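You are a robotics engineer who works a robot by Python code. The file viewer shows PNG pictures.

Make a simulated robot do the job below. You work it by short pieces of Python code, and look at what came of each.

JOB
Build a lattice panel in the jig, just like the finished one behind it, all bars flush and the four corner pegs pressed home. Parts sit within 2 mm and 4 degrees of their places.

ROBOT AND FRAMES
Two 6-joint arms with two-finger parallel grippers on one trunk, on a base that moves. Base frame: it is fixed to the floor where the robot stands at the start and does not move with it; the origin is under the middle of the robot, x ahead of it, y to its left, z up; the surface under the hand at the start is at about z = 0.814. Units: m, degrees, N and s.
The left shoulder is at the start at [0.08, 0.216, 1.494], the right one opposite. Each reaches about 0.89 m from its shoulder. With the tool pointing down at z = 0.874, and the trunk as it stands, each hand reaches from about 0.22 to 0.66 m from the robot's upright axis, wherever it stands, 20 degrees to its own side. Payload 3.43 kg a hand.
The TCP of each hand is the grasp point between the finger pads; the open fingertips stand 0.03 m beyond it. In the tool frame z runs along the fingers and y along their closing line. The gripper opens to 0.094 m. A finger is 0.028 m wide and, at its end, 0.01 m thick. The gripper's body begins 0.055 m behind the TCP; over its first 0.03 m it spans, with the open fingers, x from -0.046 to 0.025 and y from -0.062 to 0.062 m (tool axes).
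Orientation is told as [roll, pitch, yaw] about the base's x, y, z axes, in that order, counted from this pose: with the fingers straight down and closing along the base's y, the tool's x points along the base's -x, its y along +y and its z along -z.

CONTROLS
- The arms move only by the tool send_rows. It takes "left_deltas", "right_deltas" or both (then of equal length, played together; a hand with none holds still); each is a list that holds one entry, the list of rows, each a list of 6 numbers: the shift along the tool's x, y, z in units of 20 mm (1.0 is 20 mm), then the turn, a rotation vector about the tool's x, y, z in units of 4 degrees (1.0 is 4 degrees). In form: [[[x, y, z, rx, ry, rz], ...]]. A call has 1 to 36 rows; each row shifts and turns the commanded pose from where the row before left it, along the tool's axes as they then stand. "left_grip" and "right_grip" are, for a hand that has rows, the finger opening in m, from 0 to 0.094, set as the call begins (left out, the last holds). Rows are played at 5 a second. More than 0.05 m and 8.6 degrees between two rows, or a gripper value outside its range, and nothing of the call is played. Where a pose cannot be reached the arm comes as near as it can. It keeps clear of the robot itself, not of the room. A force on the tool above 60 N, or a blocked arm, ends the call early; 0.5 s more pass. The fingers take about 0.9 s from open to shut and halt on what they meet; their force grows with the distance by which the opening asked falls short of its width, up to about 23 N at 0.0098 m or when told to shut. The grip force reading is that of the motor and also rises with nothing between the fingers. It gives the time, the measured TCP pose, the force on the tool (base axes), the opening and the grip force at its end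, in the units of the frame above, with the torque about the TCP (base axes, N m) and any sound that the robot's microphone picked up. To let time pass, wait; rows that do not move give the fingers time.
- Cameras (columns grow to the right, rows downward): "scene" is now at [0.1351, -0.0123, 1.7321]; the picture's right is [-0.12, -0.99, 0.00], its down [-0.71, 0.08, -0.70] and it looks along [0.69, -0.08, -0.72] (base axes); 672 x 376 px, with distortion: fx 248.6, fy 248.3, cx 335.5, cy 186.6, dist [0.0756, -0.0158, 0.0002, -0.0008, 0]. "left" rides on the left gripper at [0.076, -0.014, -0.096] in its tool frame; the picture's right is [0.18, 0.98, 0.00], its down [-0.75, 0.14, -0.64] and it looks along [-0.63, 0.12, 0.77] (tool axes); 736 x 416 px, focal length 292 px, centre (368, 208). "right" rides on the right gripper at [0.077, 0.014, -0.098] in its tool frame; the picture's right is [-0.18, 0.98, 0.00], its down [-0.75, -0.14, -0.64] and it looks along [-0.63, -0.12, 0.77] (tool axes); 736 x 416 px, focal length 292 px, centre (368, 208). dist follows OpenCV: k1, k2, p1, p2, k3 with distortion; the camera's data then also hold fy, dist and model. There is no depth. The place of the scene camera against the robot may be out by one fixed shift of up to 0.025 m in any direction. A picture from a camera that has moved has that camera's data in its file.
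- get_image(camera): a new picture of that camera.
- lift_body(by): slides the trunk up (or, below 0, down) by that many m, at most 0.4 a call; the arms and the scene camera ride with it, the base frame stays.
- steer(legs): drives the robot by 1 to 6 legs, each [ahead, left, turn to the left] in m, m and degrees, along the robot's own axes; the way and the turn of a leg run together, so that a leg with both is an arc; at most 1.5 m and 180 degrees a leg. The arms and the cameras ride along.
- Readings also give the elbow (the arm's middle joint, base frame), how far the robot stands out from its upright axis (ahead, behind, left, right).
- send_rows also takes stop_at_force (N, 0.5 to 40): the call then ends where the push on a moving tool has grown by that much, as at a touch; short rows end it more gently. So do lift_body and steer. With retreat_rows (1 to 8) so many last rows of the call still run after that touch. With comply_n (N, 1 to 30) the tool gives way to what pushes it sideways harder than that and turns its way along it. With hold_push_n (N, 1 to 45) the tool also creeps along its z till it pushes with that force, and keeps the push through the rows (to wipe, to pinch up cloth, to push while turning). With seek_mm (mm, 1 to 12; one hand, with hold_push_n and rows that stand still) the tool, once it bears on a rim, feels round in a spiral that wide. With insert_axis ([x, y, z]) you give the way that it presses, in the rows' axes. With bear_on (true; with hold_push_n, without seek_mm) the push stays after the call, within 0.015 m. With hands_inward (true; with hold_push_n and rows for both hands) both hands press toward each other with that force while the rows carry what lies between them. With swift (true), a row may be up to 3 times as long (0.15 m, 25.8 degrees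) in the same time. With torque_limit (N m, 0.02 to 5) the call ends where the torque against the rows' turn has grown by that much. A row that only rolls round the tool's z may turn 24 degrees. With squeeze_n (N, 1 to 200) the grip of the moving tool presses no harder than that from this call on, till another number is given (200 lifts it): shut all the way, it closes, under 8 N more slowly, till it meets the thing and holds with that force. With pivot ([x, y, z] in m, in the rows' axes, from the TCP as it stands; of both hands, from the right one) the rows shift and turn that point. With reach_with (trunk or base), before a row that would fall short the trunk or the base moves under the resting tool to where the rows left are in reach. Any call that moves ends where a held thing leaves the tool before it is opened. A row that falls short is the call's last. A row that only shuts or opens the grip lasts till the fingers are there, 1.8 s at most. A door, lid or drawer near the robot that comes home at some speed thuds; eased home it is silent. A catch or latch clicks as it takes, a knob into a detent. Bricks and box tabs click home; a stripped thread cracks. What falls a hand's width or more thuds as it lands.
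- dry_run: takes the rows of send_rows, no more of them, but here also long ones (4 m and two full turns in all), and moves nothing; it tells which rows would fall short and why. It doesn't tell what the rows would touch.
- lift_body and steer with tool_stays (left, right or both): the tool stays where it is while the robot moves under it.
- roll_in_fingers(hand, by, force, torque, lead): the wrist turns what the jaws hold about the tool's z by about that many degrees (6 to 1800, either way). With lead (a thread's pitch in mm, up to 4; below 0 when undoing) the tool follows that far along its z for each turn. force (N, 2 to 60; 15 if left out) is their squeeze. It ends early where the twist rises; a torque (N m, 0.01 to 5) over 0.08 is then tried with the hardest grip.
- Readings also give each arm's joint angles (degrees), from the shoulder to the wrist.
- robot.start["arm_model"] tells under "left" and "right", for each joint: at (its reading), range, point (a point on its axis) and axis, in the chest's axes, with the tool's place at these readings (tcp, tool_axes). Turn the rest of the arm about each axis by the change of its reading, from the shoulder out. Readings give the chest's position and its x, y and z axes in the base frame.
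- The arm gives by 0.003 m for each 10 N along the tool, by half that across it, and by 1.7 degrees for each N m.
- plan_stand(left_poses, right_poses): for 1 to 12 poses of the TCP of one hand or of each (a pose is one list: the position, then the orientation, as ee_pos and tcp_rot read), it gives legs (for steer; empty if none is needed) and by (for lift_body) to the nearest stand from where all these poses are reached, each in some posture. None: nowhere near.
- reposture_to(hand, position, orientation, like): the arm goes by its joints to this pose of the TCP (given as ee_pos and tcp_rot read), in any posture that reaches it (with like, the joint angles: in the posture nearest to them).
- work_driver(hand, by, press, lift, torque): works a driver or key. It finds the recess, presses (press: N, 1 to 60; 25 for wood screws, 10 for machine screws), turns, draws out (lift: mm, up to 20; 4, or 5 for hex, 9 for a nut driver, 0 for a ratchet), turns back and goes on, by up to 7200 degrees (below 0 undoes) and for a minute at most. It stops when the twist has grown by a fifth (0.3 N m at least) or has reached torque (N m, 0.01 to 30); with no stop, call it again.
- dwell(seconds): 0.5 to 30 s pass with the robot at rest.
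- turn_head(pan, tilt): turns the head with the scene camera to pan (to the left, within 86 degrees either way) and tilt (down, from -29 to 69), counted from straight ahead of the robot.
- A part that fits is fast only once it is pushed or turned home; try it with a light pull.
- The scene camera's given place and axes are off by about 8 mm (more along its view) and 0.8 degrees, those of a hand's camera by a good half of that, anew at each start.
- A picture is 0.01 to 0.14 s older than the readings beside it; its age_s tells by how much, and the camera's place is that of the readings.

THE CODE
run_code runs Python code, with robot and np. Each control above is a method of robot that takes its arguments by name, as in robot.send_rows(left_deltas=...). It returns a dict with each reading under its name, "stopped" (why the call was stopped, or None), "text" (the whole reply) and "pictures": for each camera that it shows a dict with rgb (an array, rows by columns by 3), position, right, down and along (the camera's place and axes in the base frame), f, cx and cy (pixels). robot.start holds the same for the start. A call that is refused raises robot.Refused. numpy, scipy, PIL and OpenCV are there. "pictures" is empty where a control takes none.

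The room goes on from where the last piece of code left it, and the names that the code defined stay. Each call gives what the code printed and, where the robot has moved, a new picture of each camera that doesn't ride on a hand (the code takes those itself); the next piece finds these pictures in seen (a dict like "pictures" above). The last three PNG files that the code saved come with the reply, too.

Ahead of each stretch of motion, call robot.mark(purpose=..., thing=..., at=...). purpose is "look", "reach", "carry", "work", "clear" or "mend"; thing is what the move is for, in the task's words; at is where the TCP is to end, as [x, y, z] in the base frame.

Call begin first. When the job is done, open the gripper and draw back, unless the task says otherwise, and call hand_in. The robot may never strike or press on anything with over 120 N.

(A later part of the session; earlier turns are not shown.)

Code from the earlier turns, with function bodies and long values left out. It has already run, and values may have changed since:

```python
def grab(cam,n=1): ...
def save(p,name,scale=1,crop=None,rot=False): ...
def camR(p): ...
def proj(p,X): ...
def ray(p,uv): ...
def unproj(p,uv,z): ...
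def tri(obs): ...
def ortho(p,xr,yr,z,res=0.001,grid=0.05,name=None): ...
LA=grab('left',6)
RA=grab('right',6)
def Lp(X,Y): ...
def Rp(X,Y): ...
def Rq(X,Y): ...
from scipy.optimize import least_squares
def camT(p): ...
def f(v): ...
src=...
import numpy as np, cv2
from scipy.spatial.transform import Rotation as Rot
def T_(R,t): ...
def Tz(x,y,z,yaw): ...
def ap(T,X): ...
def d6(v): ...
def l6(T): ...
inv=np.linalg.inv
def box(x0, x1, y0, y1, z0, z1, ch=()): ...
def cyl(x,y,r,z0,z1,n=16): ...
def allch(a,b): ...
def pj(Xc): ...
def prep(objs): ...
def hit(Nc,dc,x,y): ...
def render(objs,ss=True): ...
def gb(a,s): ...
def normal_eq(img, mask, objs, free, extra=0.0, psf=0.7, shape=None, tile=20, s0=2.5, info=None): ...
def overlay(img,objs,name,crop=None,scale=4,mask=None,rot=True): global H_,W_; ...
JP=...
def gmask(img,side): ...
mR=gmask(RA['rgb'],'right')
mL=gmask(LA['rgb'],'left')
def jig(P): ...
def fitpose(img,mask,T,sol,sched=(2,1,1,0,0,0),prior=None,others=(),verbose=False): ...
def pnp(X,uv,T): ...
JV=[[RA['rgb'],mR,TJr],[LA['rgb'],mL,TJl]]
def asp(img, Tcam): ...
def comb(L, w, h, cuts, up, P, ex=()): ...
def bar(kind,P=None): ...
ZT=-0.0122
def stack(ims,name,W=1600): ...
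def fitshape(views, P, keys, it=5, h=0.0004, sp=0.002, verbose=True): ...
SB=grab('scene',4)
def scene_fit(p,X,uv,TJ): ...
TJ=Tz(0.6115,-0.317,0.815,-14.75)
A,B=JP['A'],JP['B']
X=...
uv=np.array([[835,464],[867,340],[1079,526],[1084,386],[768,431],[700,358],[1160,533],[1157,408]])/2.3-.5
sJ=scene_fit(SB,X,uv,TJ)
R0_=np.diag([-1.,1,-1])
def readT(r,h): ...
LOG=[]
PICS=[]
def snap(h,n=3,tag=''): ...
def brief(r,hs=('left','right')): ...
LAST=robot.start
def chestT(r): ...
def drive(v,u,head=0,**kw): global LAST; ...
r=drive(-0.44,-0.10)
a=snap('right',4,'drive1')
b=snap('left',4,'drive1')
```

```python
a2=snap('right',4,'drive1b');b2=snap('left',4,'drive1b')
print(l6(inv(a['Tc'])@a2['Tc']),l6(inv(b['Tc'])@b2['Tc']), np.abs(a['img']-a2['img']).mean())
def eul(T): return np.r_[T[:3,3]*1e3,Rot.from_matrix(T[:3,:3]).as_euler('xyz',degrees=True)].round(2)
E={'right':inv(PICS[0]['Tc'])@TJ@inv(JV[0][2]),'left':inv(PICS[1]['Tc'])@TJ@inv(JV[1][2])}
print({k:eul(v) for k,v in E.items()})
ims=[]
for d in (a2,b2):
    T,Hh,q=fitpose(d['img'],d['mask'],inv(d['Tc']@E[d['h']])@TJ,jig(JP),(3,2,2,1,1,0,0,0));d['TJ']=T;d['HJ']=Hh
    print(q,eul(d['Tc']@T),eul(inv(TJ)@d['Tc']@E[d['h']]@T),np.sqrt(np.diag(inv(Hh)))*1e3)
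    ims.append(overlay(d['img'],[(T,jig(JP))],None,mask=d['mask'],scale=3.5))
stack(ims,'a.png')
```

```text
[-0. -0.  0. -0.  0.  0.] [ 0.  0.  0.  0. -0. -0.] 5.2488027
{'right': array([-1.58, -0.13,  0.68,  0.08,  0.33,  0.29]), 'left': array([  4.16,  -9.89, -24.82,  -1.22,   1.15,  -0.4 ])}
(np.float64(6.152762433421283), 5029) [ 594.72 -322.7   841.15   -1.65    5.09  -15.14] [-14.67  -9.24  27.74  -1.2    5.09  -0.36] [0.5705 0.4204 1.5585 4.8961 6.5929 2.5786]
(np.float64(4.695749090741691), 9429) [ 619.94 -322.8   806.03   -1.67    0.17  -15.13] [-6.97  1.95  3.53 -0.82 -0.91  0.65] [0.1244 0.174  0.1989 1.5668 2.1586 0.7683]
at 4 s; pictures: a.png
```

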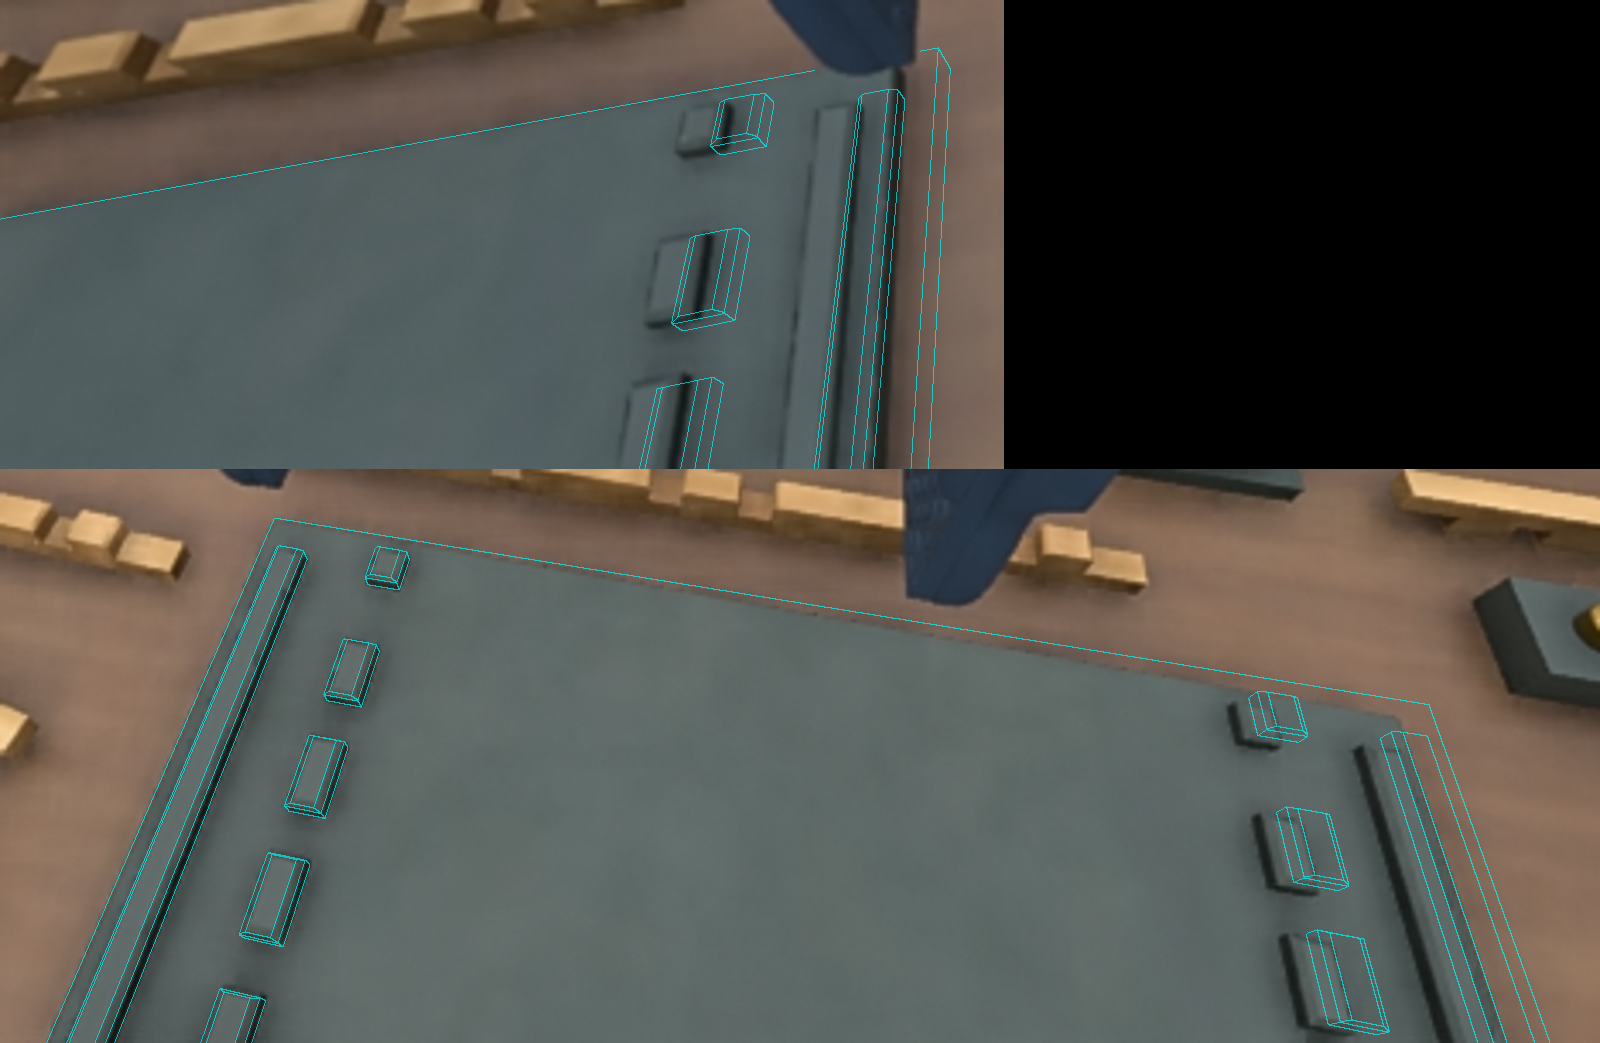

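```python
def P2(X,Y): return [736-X/2,416-Y/2]
print((a['img']-a2['img']).mean((0,1)), np.abs(a['img']-a2['img']*a['img'].mean()/a2['img'].mean()).mean())
yb=JP['yb']
Xr=[[.1283,-yb,.008],[.0883,-yb,.008],[.0537,-yb,.008],[.127,-.19,.008],[.1427,-.2039,0]]
ur=np.array([P2(401,635),P2(387,720),P2(373,808),P2(479,627),P2(510,603)])
Xl=[[.1283,yb,.008],[.0883,yb,.008],[.0537,yb,.008],[.0179,yb,.008],[.1283,-yb,.008],[.0883,-yb,.008],[.0537,-yb,.008],[.1427,.2039,0],[.1427,-.2039,0]]
ul=np.array([P2(626,551),P2(606,611),P2(586,672),P2(562,742),P2(1134,643),P2(1153,719),P2(1169,795),P2(560,528),P2(1217,643)])
ims=[]
for d,X,u in ((a2,Xr,ur),(b2,Xl,ul)):
    T0=pnp(X,u,inv(d['Tc'])@TJ)
    T,Hh,q=fitpose(d['img'],d['mask'],T0,jig(JP),(1,1,0,0,0));d['TJ']=T;d['HJ']=Hh
    print(q,eul(d['Tc']@T0),eul(d['Tc']@T),np.sqrt(np.diag(inv(Hh)))*1e3)
    ims.append(overlay(d['img'],[(T,jig(JP))],None,mask=d['mask'],scale=3.5))
stack(ims,'a.png')
save(a2['img'],'b.png',4,(190,90,680,350),rot=True);save(b2['img'],'c.png',4,(110,110,570,350),rot=True)
```

```text
[-5.5992 -5.1954 -4.9514] 0.5333022
(np.float64(3.354802491323084), 4759) [ 609.6  -305.32  816.33    3.16   -0.3   -14.87] [ 601.85 -309.62  826.24    0.84    1.92  -13.97] [0.1822 0.135  0.5546 2.8713 3.1115 1.1574]
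(np.float64(5.457611873414828), 8995) [ 622.83 -320.78  793.25   -0.64   -0.41  -15.47] [ 621.63 -321.3   794.24    0.47   -0.15  -15.2 ] [0.0644 0.108  0.1328 1.1274 1.4491 0.397 ]
at 4 s; pictures: a.png, b.png, c.png
```

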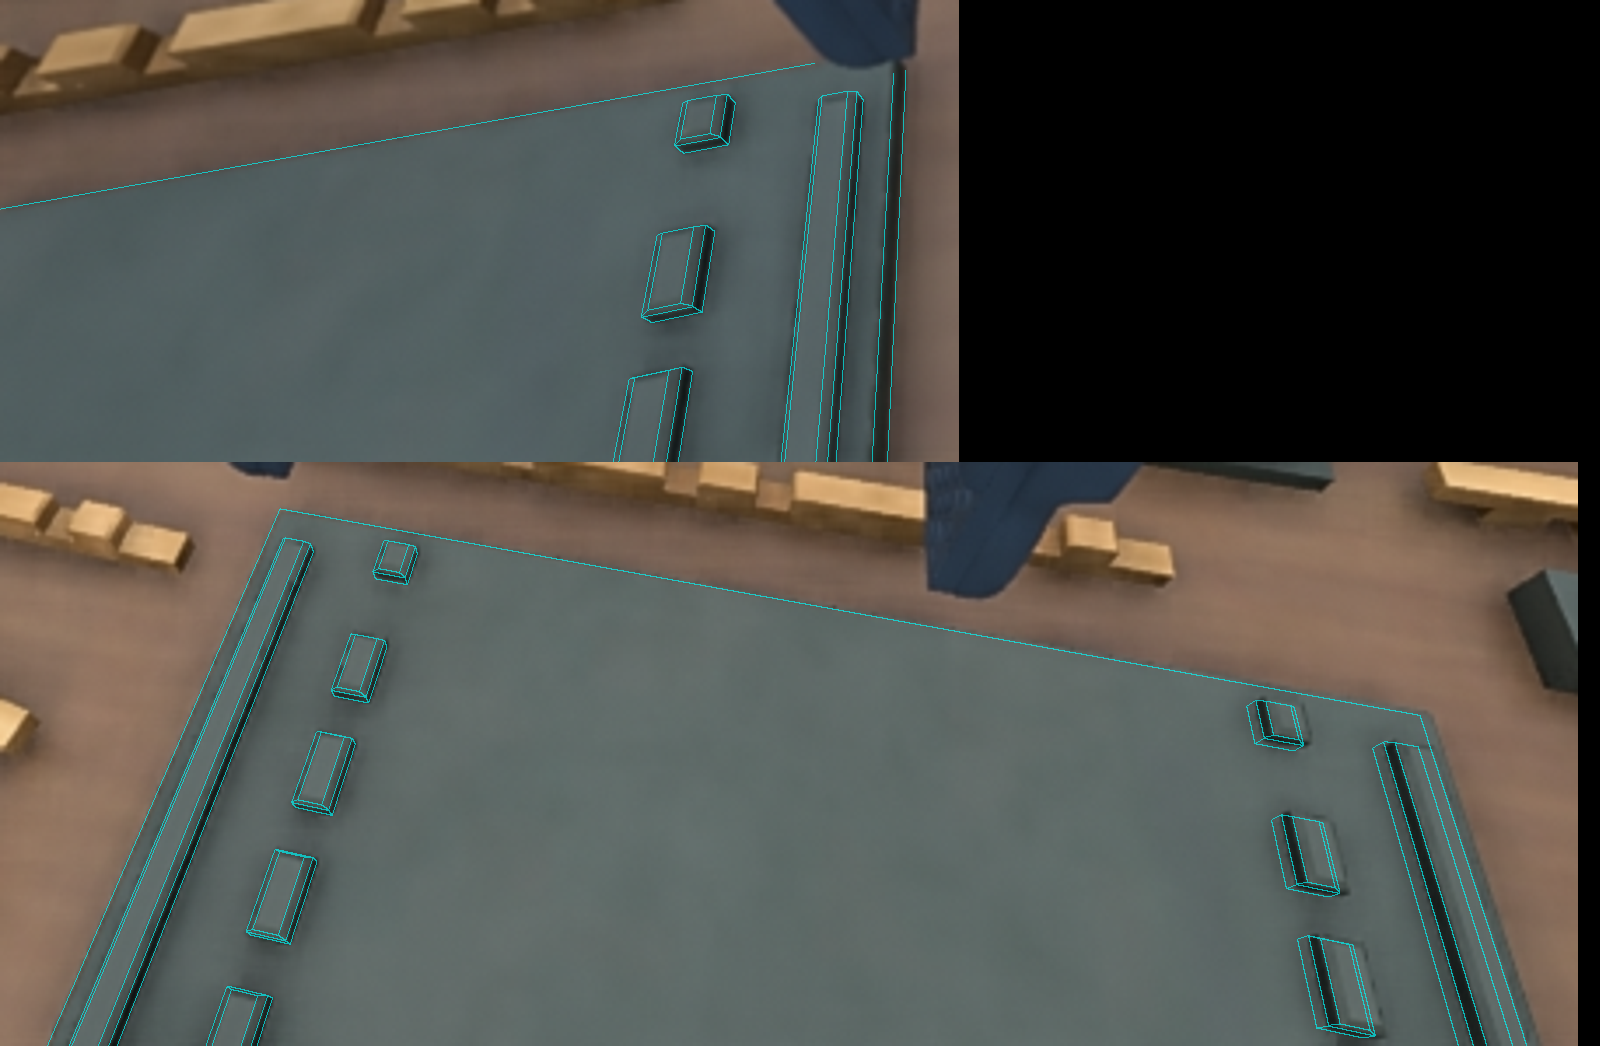

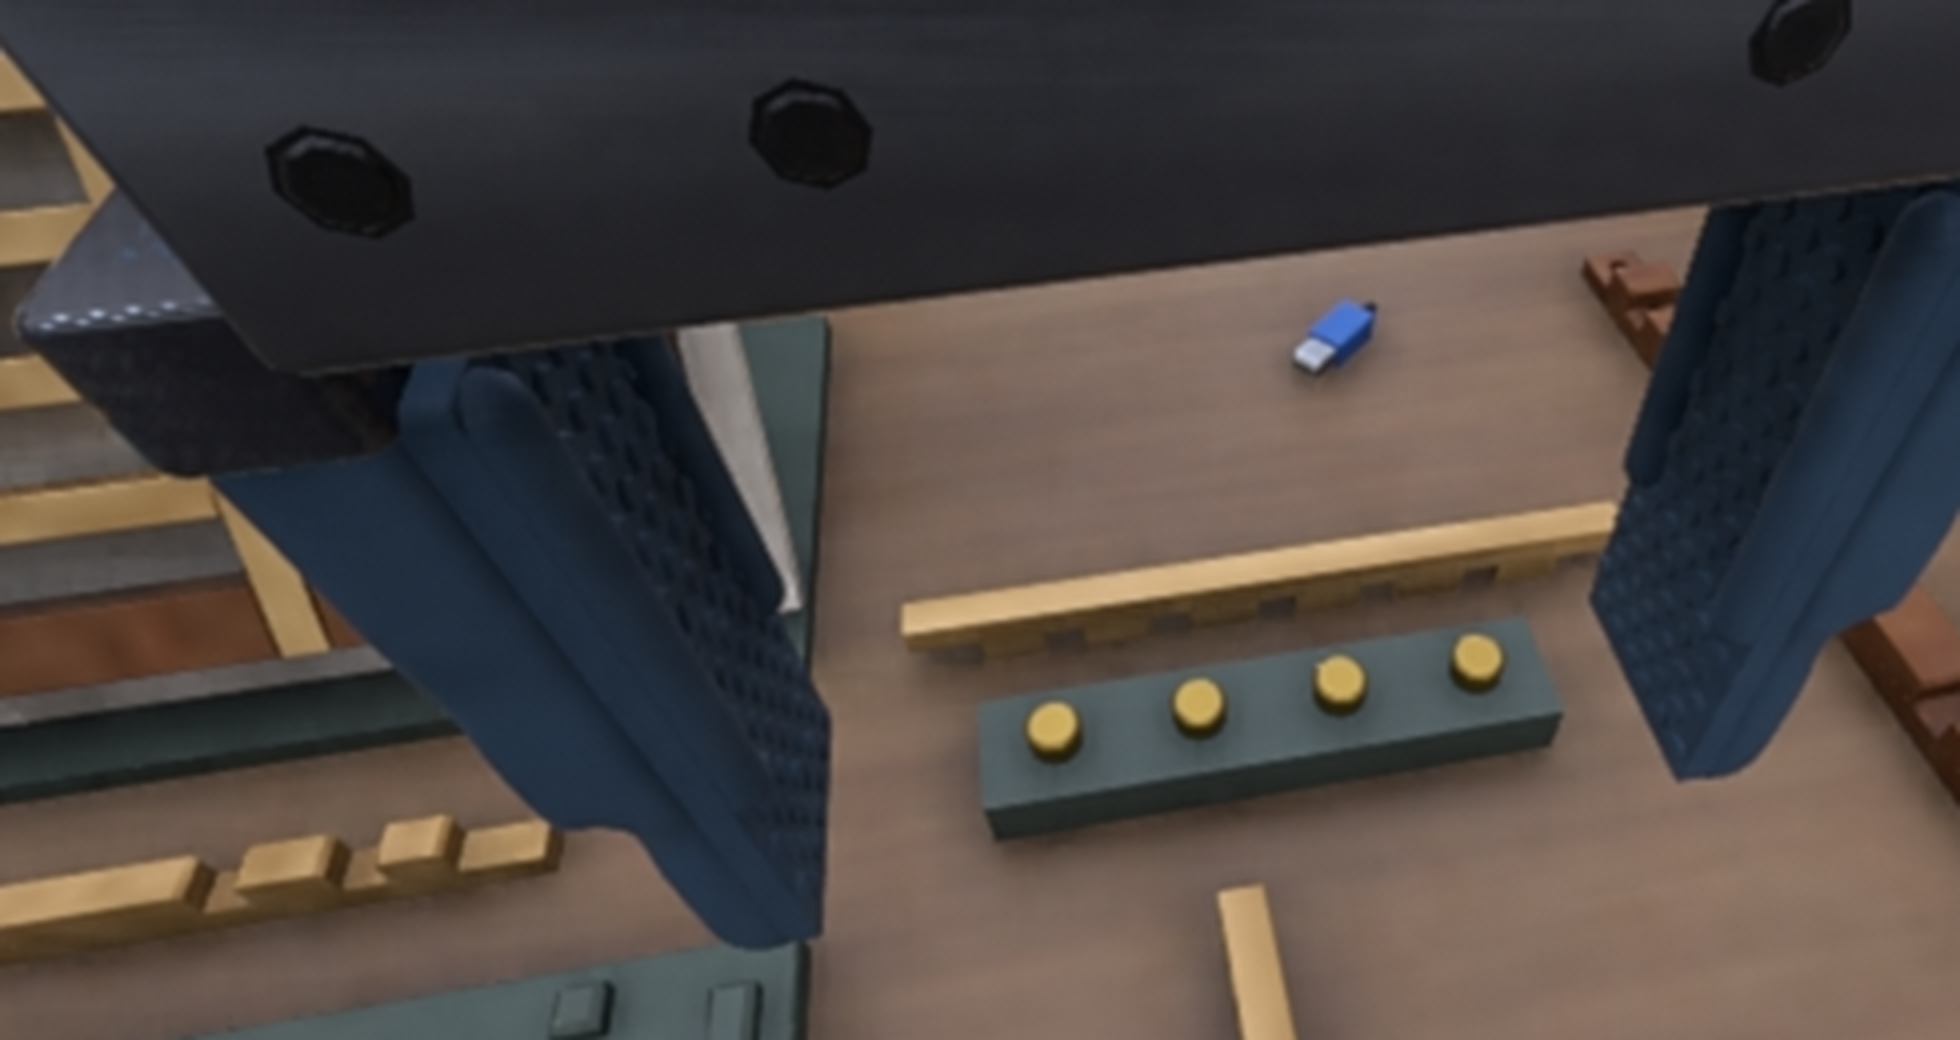

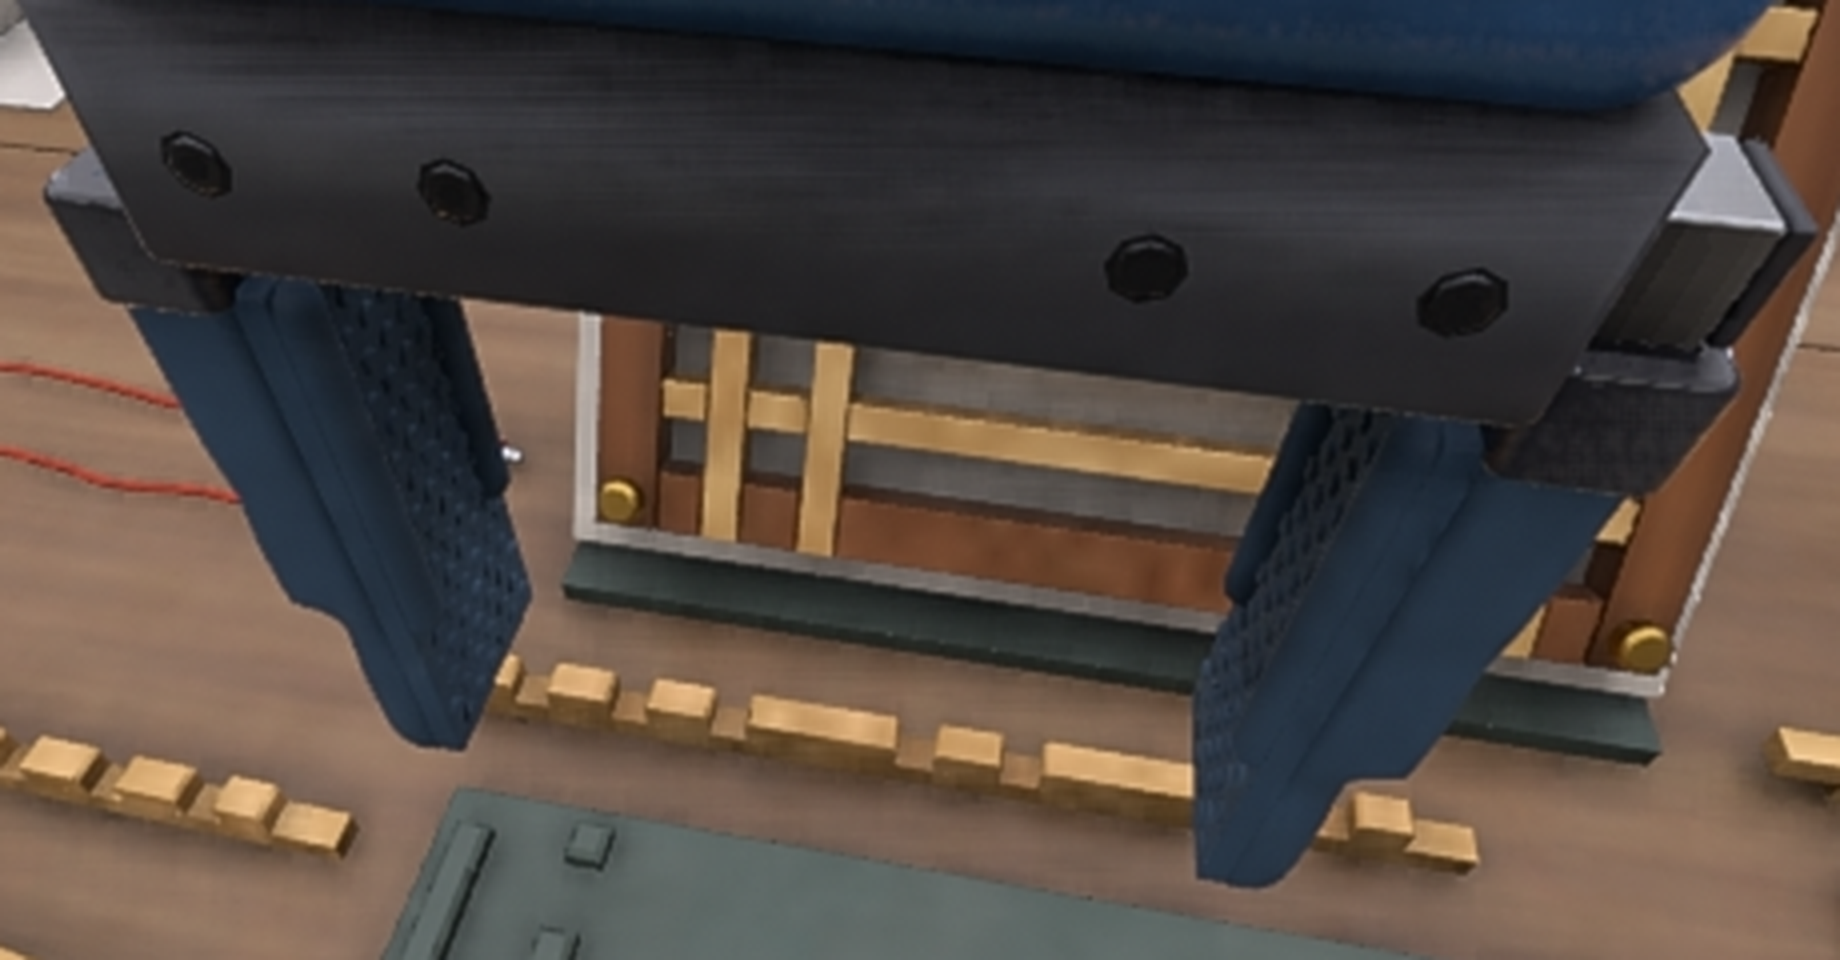

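```python
src=src.replace("def prep(objs):","MERGE=[False]\ndef prep(objs):").replace("                if k not in keys:","                if MERGE[0]: k=(j,n[2]>0.3)\n                if k not in keys:")
open('vis.py','w').write(src); exec(src)
def fitpose(img,mask,T,sol,sched=(2,1,1,0,0,0),prior=None,others=(),verbose=False,T0=None):
    T0=T.copy() if T0 is None else T0; sp=np.array(prior if prior is not None else [.01,.01,.01,.03,.03,.03])
    for e in sched:
        MERGE[0]=e>0
        Hh,g,q=normal_eq(img,mask,[(T,sol)]+list(others),[[0]],extra=e,tile=20 if e==0 else 30)
        Pm=np.diag(1/sp**2); d=np.linalg.solve(Hh+Pm,g-Pm@l6(inv(T0)@T)); T=T@d6(d)
        if verbose: print(e,q,d*1e3)
    MERGE[0]=False
    return T,Hh,q
ims=[]
for d in (PICS[0],PICS[1],a2,b2):
    T,Hh,q=fitpose(d['img'],d['mask'],d['TJ'],jig(JP),(2,2,2,1,1,0,0,0));d['TJ']=T;d['HJ']=Hh
    print(q,eul(d['Tc']@T))
overlay(b2['img'],[(b2['TJ'],jig(JP))],'a.png',mask=b2['mask'],scale=3.5)
JVs=[dict(img=d['img'],mask=d['mask'],T=d['TJ'],fn=jig,prior=[.005]*3+[.02]*3,d=d) for d in (PICS[0],PICS[1],a2,b2)]
fitshape(JVs,JP,[k for k in JP if k!='yb'],it=4)
for v in JVs:
    d=v['d'];d['TJ'],d['HJ'],q=fitpose(d['img'],d['mask'],v['T'],jig(JP),(0,0));print(q,eul(d['Tc']@d['TJ']))
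```

```text
(np.float64(3.2054136566924916), 16258) [ 611.48 -317.67  816.62   -0.43   -0.12  -14.74]
(np.float64(4.258452086164244), 8375) [ 620.51 -325.36  805.49   -1.06    0.8   -15.79]
(np.float64(3.340484726123847), 4771) [ 601.6  -309.72  826.3     0.71    2.12  -13.9 ]
(np.float64(4.794537305410078), 9150) [ 621.13 -321.72  797.32   -0.08   -0.01  -15.19]
[3.21, 4.26, 3.34, 4.8] 0.00046
[3.12, 4.23, 3.12, 4.6] 0.00066
[3.04, 4.17, 2.98, 4.49] 0.00029
[3.03, 4.15, 2.96, 4.45] 5e-05
{'A': (204.2, 0.03), 'B': (142.91, 0.03), 't': (12.75, 0.1), 'bw': (11.99, 0.03), 'p': (35.82, 0.02), 'g1': (13.1, 0.05), 'xr': (110.5, 0.04), 'g2': (23.53, 0.06), 'lo': (12.68, 0.07), 'hb': (8.43, 0.07), 'ch': (2.06, 0.07), 'cv': (2.34, 0.09), 'yf': (184.98, 0.03), 'fw': (10.96, 0.04), 'fl': (127.81, 0.05), 'hf': (8.74, 0.05), 'chy': (2.04, 0.05), 'cvy': (2.44, 0.07), 'cf': (1.84, 0.04), 'cfv': (2.64, 0.05)}
(np.float64(3.037839440846391), 16298) [ 611.7  -317.82  816.44   -0.41   -0.12  -14.74]
(np.float64(4.145208522086391), 8398) [ 622.02 -326.97  802.73   -0.63    0.49  -15.6 ]
(np.float64(2.9499262925551877), 4818) [ 603.01 -308.8   821.96    0.2     1.67  -14.07]
(np.float64(4.451091421298865), 9215) [ 621.33 -321.88  797.11   -0.     -0.01  -15.21]
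at 4 s; pictures: a.png
```

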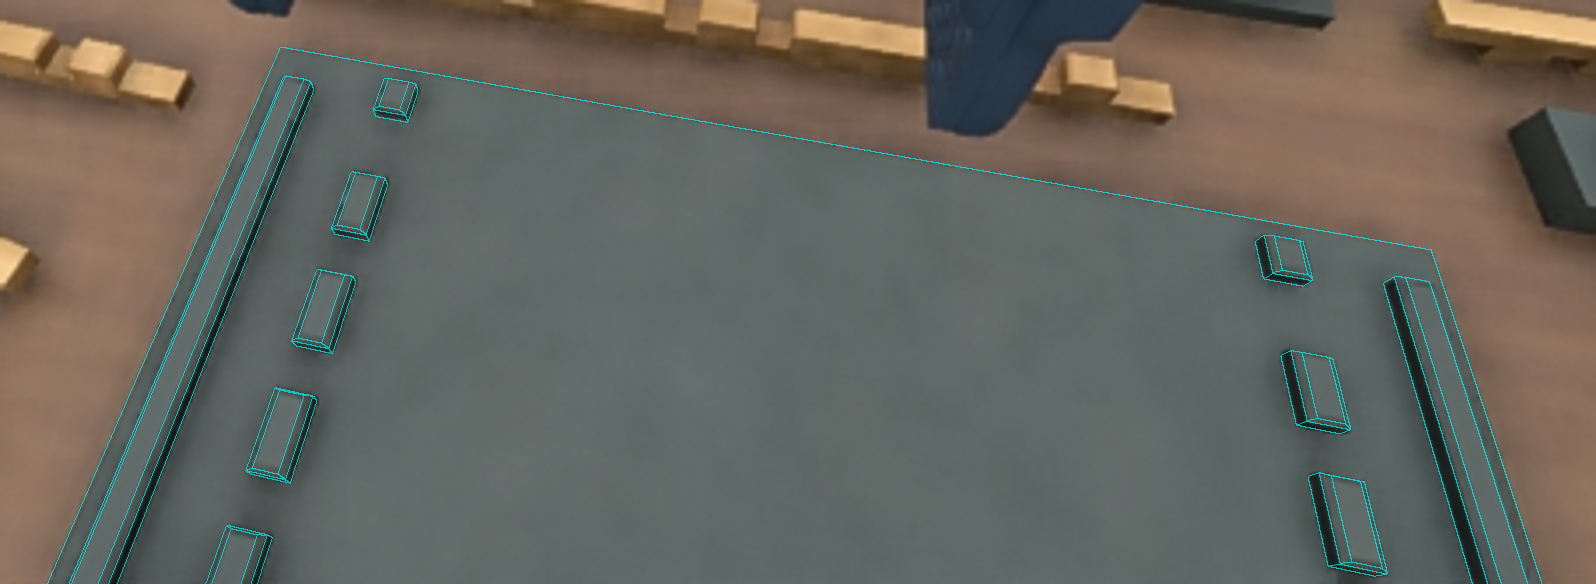

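```python
def Rb(X,Y): return [680-X/4,350-Y/4]
def Lc(X,Y): return [570-X/4,350-Y/4]
GP={'right':np.array([Rb(822,935),Rb(830,715),Rb(1682,778),Rb(1592,600),Rb(338,181),Rb(811,134),Rb(1800,37),P2(1190,130),Rb(280,372),P2(1212,210)])-.5,
    'left':np.array([Lc(465,750),Lc(530,598),Lc(1197,878),Lc(1196,690),Lc(196,163),Lc(453,191),Lc(1146,268),Lc(1463,302),Lc(152,259),Lc(1535,423)])-.5}
def gpts(g):
    hw,xb,zb,y1,y2,zp,yp=g
    return np.array([[hw,.047,.03],[-hw,.047,.03],[hw,-.047,.03],[-hw,-.047,.03],[xb,y1,zb],[xb,y2,zb],[xb,-y2,zb],[xb,-y1,zb],[xb,yp,zp],[xb,-yp,zp]])
MN={}
for h,p,pos in(('left',LA,[.076,-.014,-.096]),('right',RA,[.077,.014,-.098])):
    MN[h]=T_(R0_.T@camT(p)[:3,:3],pos)   # nominal camera in tool
def f(v,prior=True):
    res=[]
    for i,h in enumerate(('left','right')):
        C=MN[h]@d6(v[6*i:6*i+6]); res+=[(pj(ap(inv(C),gpts(v[12:19])))-GP[h]).ravel()/0.4, v[6*i:6*i+3]/0.008, v[6*i+3:6*i+6]/0.01]
    return np.concatenate(res)
s=least_squares(f,np.r_[np.zeros(12),.012,.025,-.07,.045,.025,-.055,.05]);print(s.x[12:]*1e3);print(np.round(s.fun*.4,1))
for i,h in enumerate(('left','right')):
    e=d6(s.x[6*i:6*i+6]);print(h,eul(e),eul(MN[h]@e),eul(MN[h]))
    for d in (PICS[0],PICS[1],a2,b2):
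        if d['h']==h: print('   ',eul(d['Tc']@e@d['TJ']))
```

```text
[ 13.3738  24.1828 -61.759   38.4214  21.0226 -53.4931  45.6956]
[ 0.5 -0.2 -0.5  1.  -0.7  0.5  0.3 -1.  -0.2 -0.1 -0.5 -0.1 -0.   0.6 -0.3  0.5  0.7 -0.4  0.6 -0.7  0.1 -0.1 -0.5 -0.1  0.2 -0.   0.2  0.9 -0.7 -0.1  0.2
 -1.2 -0.4  0.2 -0.8 -0.1  0.  -0.1 -0.3  0.4 -1.2 -0.9  1.1 -0.3  1.7  1.3 -0.1 -0.1  0.7 -0.1  0.4  0.1]
left [ 2.69 -1.41 -9.17 -0.09  0.22 -0.04] [  83.34  -12.64 -102.13  -40.02    0.18   79.21] [ 76.   -14.   -96.   -39.94   0.04  79.38]
    [ 616.47 -324.1   807.76   -0.46    0.47  -15.42]
    [ 615.34 -317.8   803.13    0.15   -0.07  -15.04]
right [-1.06 -1.74 14.22 -0.09  0.6   0.13] [ 69.53  11.51 -85.99 -40.05   0.49 100.34] [ 77.    14.   -98.   -39.97  -0.06 100.63]
    [ 620.78 -316.68  803.85    0.14   -0.17  -14.45]
    [ 609.75 -310.37  812.65    0.72    1.48  -13.77]
at 4 s; pictures: none, as the robot has not moved
```

```python
from scipy.spatial.transform import Slerp
E={h:d6(s.x[6*i:6*i+6]) for i,h in enumerate(('left','right'))}
# reported camera in the tool frame, from the readings so far
M={h:MN[h].copy() for h in MN}
def campose(h): return camT(robot.get_image(camera=h)['pictures'][h])
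def tool(h): return campose(h)@inv(M[h])
def tp(x,y,z,yaw):   # tool pose from jig-frame place and yaw (tool straight down)
    return TJ@Tz(x,y,z,yaw)@T_(R0_,[0,0,0])
def jp(T):           # inverse: x,y,z (mm), roll,pitch,yaw in the jig frame
    return eul(inv(TJ)@T@T_(R0_,[0,0,0]))
def dense(T0,wps,rad=0.03):
    # wps: list of (x,y,z,yaw) in the jig frame; rounded polyline; yaw is continuous (no wrapping)
    A=inv(TJ)@T0@T_(R0_,[0,0,0]);e=Rot.from_matrix(A[:3,:3]).as_euler('xyz',degrees=True)
    P=[np.r_[A[:3,3],e[2],e[0],e[1]]]+[np.r_[w,np.zeros(6-len(w))] for w in wps]
    out=[P[0]]
    for i in range(1,len(P)-1):
        a,b,c=P[i-1],P[i],P[i+1];la=np.linalg.norm((b-a)[:3])+1e-9;lc=np.linalg.norm((c-b)[:3])+1e-9
        fa=min(0.5,rad/la);fc=min(0.5,rad/lc);p0=b+(a-b)*fa;p1=b+(c-b)*fc
        out+=list(np.linspace(out[-1],p0,30)[1:])
        out+=[(1-t)**2*p0+2*t*(1-t)*b+t*t*p1 for t in np.linspace(0,1,20)[1:]]
    out+=list(np.linspace(out[-1],P[-1],30)[1:]);return np.array(out)
def cost(D,v,w):
    d=np.diff(D,axis=0);return np.r_[0,np.cumsum(np.maximum(np.linalg.norm(d[:,:3],axis=1)/v,np.linalg.norm(d[:,3:],axis=1)/w)+1e-9)]
def prof(n):
    sp=np.ones(n)
    if n>=6: sp[:2]=[.4,.8];sp[-2:]=[.75,.35]
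    elif n>=3: sp[0]=.6;sp[-1]=.5
    return np.cumsum(sp)/sp.sum(),sp.sum()
def toT(q): return TJ@T_(Rot.from_euler('xyz',[q[4],q[5],q[3]],degrees=True).as_matrix(),q[:3])@T_(R0_,[0,0,0])
def rows_of(T0,Ts):
    out=[]
    for T in Ts:
        d=l6(inv(T0)@T);out.append([float(x) for x in np.r_[d[:3]/0.02,np.degrees(d[3:])/4]]);T0=T
    return out
def plan(paths,v=0.044,w=8.2,rad=0.03,nmin=1,start=None):
    T0={h:(start or {}).get(h) if (start and h in start) else tool(h) for h in paths};D={h:dense(T0[h],paths[h],rad) for h in paths};C={h:cost(D[h],v,w) for h in paths}
    n=nmin
    while prof(n)[1]<max(c[-1] for c in C.values()): n+=1
    f=prof(n)[0];out={}
    for h in paths:
        Q=np.array([np.interp(f*C[h][-1],C[h],D[h][:,i]) for i in range(6)]).T
        out[h]=rows_of(T0[h],[toT(q) for q in Q])
    return out
def go(paths,grip=None,v=0.044,w=8.2,rad=0.03,nmin=1,still=0,check=True,quiet=False,start=None,**kw):
    global LAST
    R=plan(paths,v,w,rad,nmin,start);R={h:R[h]+[[0.]*6]*still for h in R};n=len(next(iter(R.values())))
    if check:
        t=robot.dry_run(**{h+'_deltas':[R[h][:36]] for h in R})['text']
        if 'every row is in reach' not in t or 'short' in t: print('DRY:',t); raise RuntimeError('not in reach')
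    for k in range(0,n,36):
        args={h+'_deltas':[R[h][k:k+36]] for h in R}
        if grip and k==0: args.update({h+'_grip':float(g) for h,g in grip.items()})
        LAST=robot.send_rows(**args,**kw);LOG.append(LAST)
        if LAST['stopped']: break
    for h in paths:
        T=tool(h);RD.append((h,T@M[h],readT(LAST,h)))
        if not quiet: print(h,'rows',n,'at',jp(T),'aim',np.round(np.array(paths[h][-1])*([1e3]*3+[1]*(len(paths[h][-1])-3)),2),'F',LAST[h+'_force'],'M',LAST[h+'_ft_torque'],'w',LAST[h+'_gripper_width'],LAST[h+'_grip_force'],'q',LAST[h+'_joint angles'])
    extra=[l for l in LAST['text'].split('\n') if l.split(':')[0] not in STD]
    if LAST['stopped'] or extra: print('STOP/NOTE:',LAST['stopped'],extra)
    return LAST
STD=set(l.split(':')[0] for l in LOG[0]['text'].split('\n'))
RD=[('left',camT(LA),readT(robot.start,'left')),('right',camT(RA),readT(robot.start,'right'))]
def mark(purpose,thing,q): robot.mark(purpose=purpose,thing=thing,at=[float(x) for x in ap(TJ,q[:3])])
print(jp(tool('left')),jp(tool('right')))
mark('reach','frame rail (right hand) and a long bar (left hand)',(0.192,-0.538,0.105))
r=go({'right':[(0.192,-0.538,0.245,3)],'left':[(0.122,0.42,0.245,-92)]},grip={'right':0.046,'left':0.036})
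print(r['chest position'],r['pictures'].keys())
a3=snap('right',4,'over16');b3=snap('left',4,'over9')
save(a3['img'],'a.png',2,rot=True);save(b3['img'],'b.png',2,rot=True)
```

```text
[ 59.74  63.3  234.07  -0.09   0.01  -0.19] [  64.05 -305.34  207.9    -0.05    0.08   -0.08]
right rows 13 at [ 193.05 -541.    244.21    0.13   -0.1     2.99] aim [ 192. -538.  245.    3.] F [-0.1, 0.6, 0.1] M [-0.03, 0.0, 0.0] w 0.0464 0.2 q [21.8, 44.9, 0.0, 52.0, 0.0, -96.7, -24.8]
left rows 13 at [123.18 418.19 245.8   -0.29   0.32 -92.01] aim [122. 420. 245. -92.] F [0.5, 0.2, -0.2] M [-0.02, 0.01, 0.02] w 0.0362 0.1 q [32.1, 39.0, 0.0, 63.0, -0.4, -101.9, -124.0]
STOP/NOTE: None ["left joints allow a turn about the tool's z of: [40.0, -290.0]", "right joints allow a turn about the tool's z of: [190.0, -140.0]"]
[0.1555, -0.3021, 1.4937] dict_keys([])
at 7 s; pictures: scene, a.png, b.png
```

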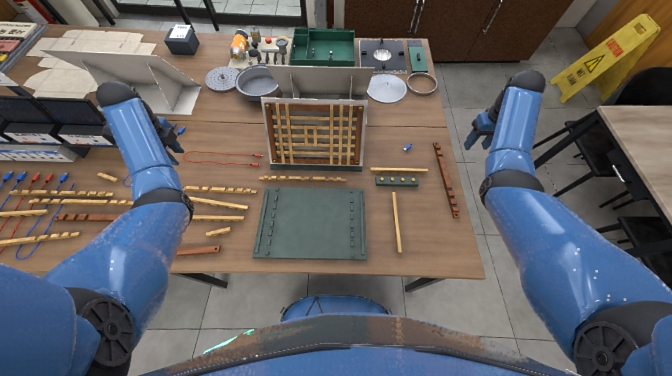

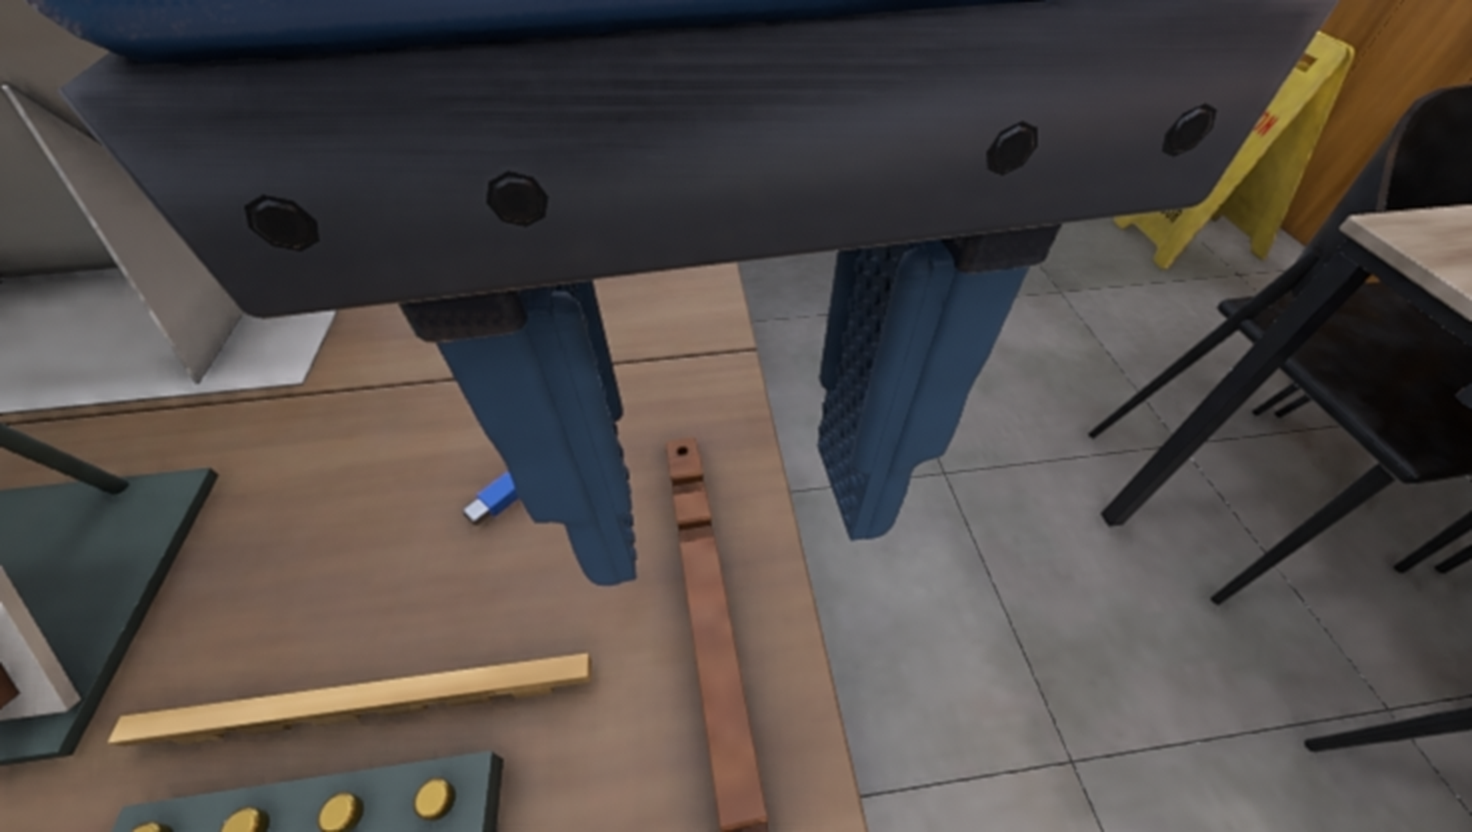

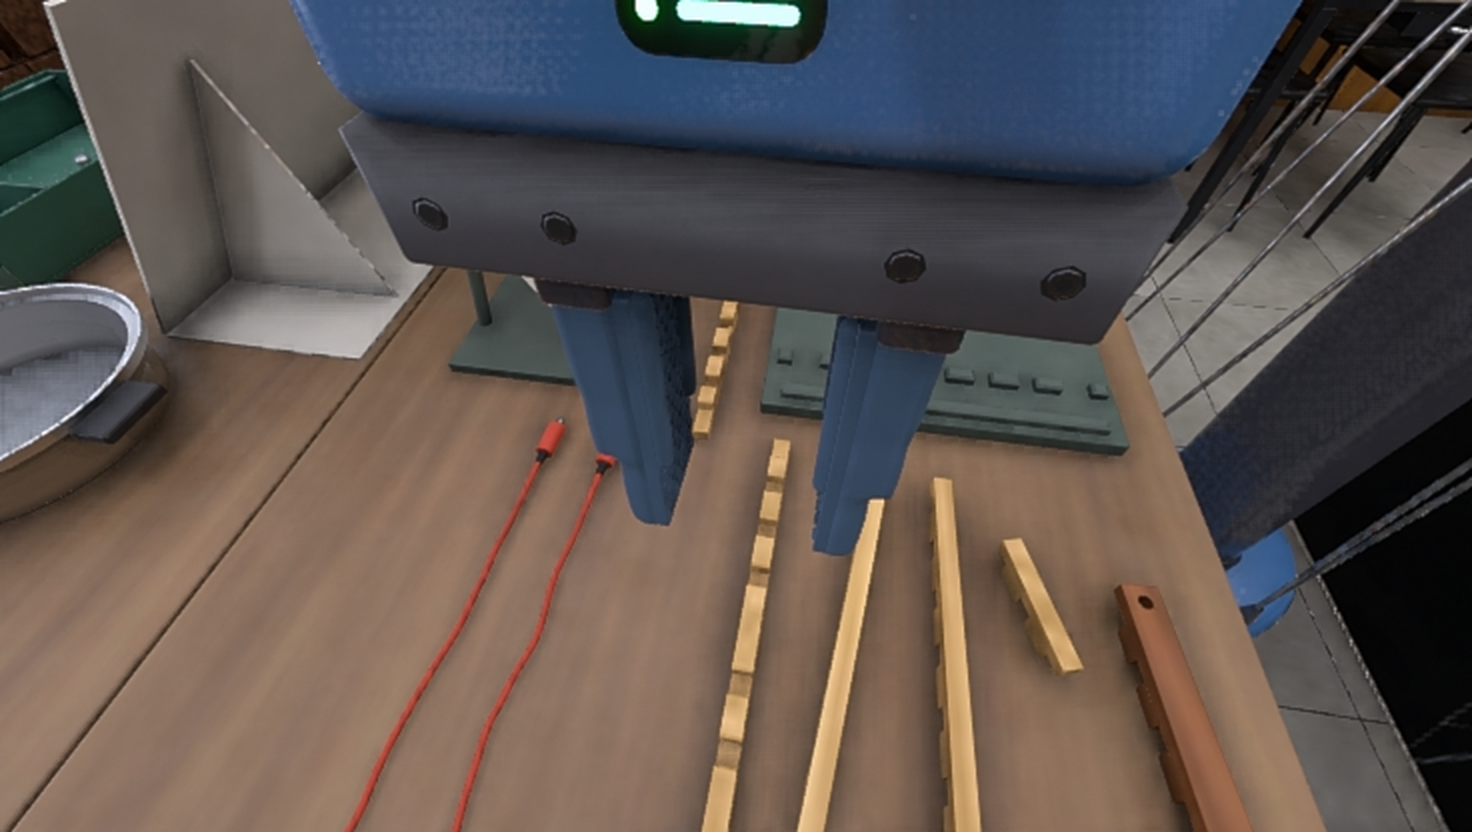

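```python
SC=grab('scene',6); save(SC,'c.png',8,(235,90,440,265))
STD|={"left joints allow a turn about the tool's z of","right joints allow a turn about the tool's z of"}
LAST=robot.lift_body(by=-0.14);LOG.append(LAST);brief(LAST);print(LAST['chest axes'])
a4=snap('right',4,'hover16');b4=snap('left',4,'hover9')
for d in (a4,b4): RD.append((d['h'],d['Tc'],readT(LAST,d['h'])))
save(a4['img'],'a.png',2,rot=True);save(b4['img'],'b.png',2,rot=True)
for h,C,T in RD: print(h,eul(inv(T)@C))
```

```text
t 9.3 stopped None base [0.1569, -0.3025, -15.1] chest [0.1553, -0.3014, 1.3561] {}
  left [0.838, 0.0569, 0.9206] [0.1, 0.5, -106.7] F [-0.2, 0.3, -0.1] M [-0.01, 0.01, 0.0] w 0.0362 0.0 q [32.1, 38.9, 0.0, 62.7, -0.4, -101.5, -123.9]
  right [0.6586, -0.8884, 0.9198] [0.1, -0.1, -11.8] F [-0.4, 0.5, 0.3] M [0.0, -0.01, -0.01] w 0.0464 0.0 q [21.8, 44.6, 0.0, 52.1, 0.0, -96.5, -24.8]
[[0.9663, -0.2573, 0.0001], [0.2573, 0.9663, 0.0], [-0.0001, 0.0, 1.0]]
left [ 75.07 -15.6  -97.07 -40.04   0.02  79.38]
right [ 75.93  16.54 -99.17 -39.98  -0.16 100.53]
right [ 76.31  15.15 -98.81 -39.96  -0.03 100.59]
left [ 73.98 -14.53 -97.39 -39.8   -0.02  79.34]
right [ 77.08  15.4  -97.71 -40.01  -0.09 100.66]
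left [ 75.49 -14.09 -95.37 -40.06  -0.2   79.39]
at 9 s; pictures: scene, c.png, a.png, b.png
```

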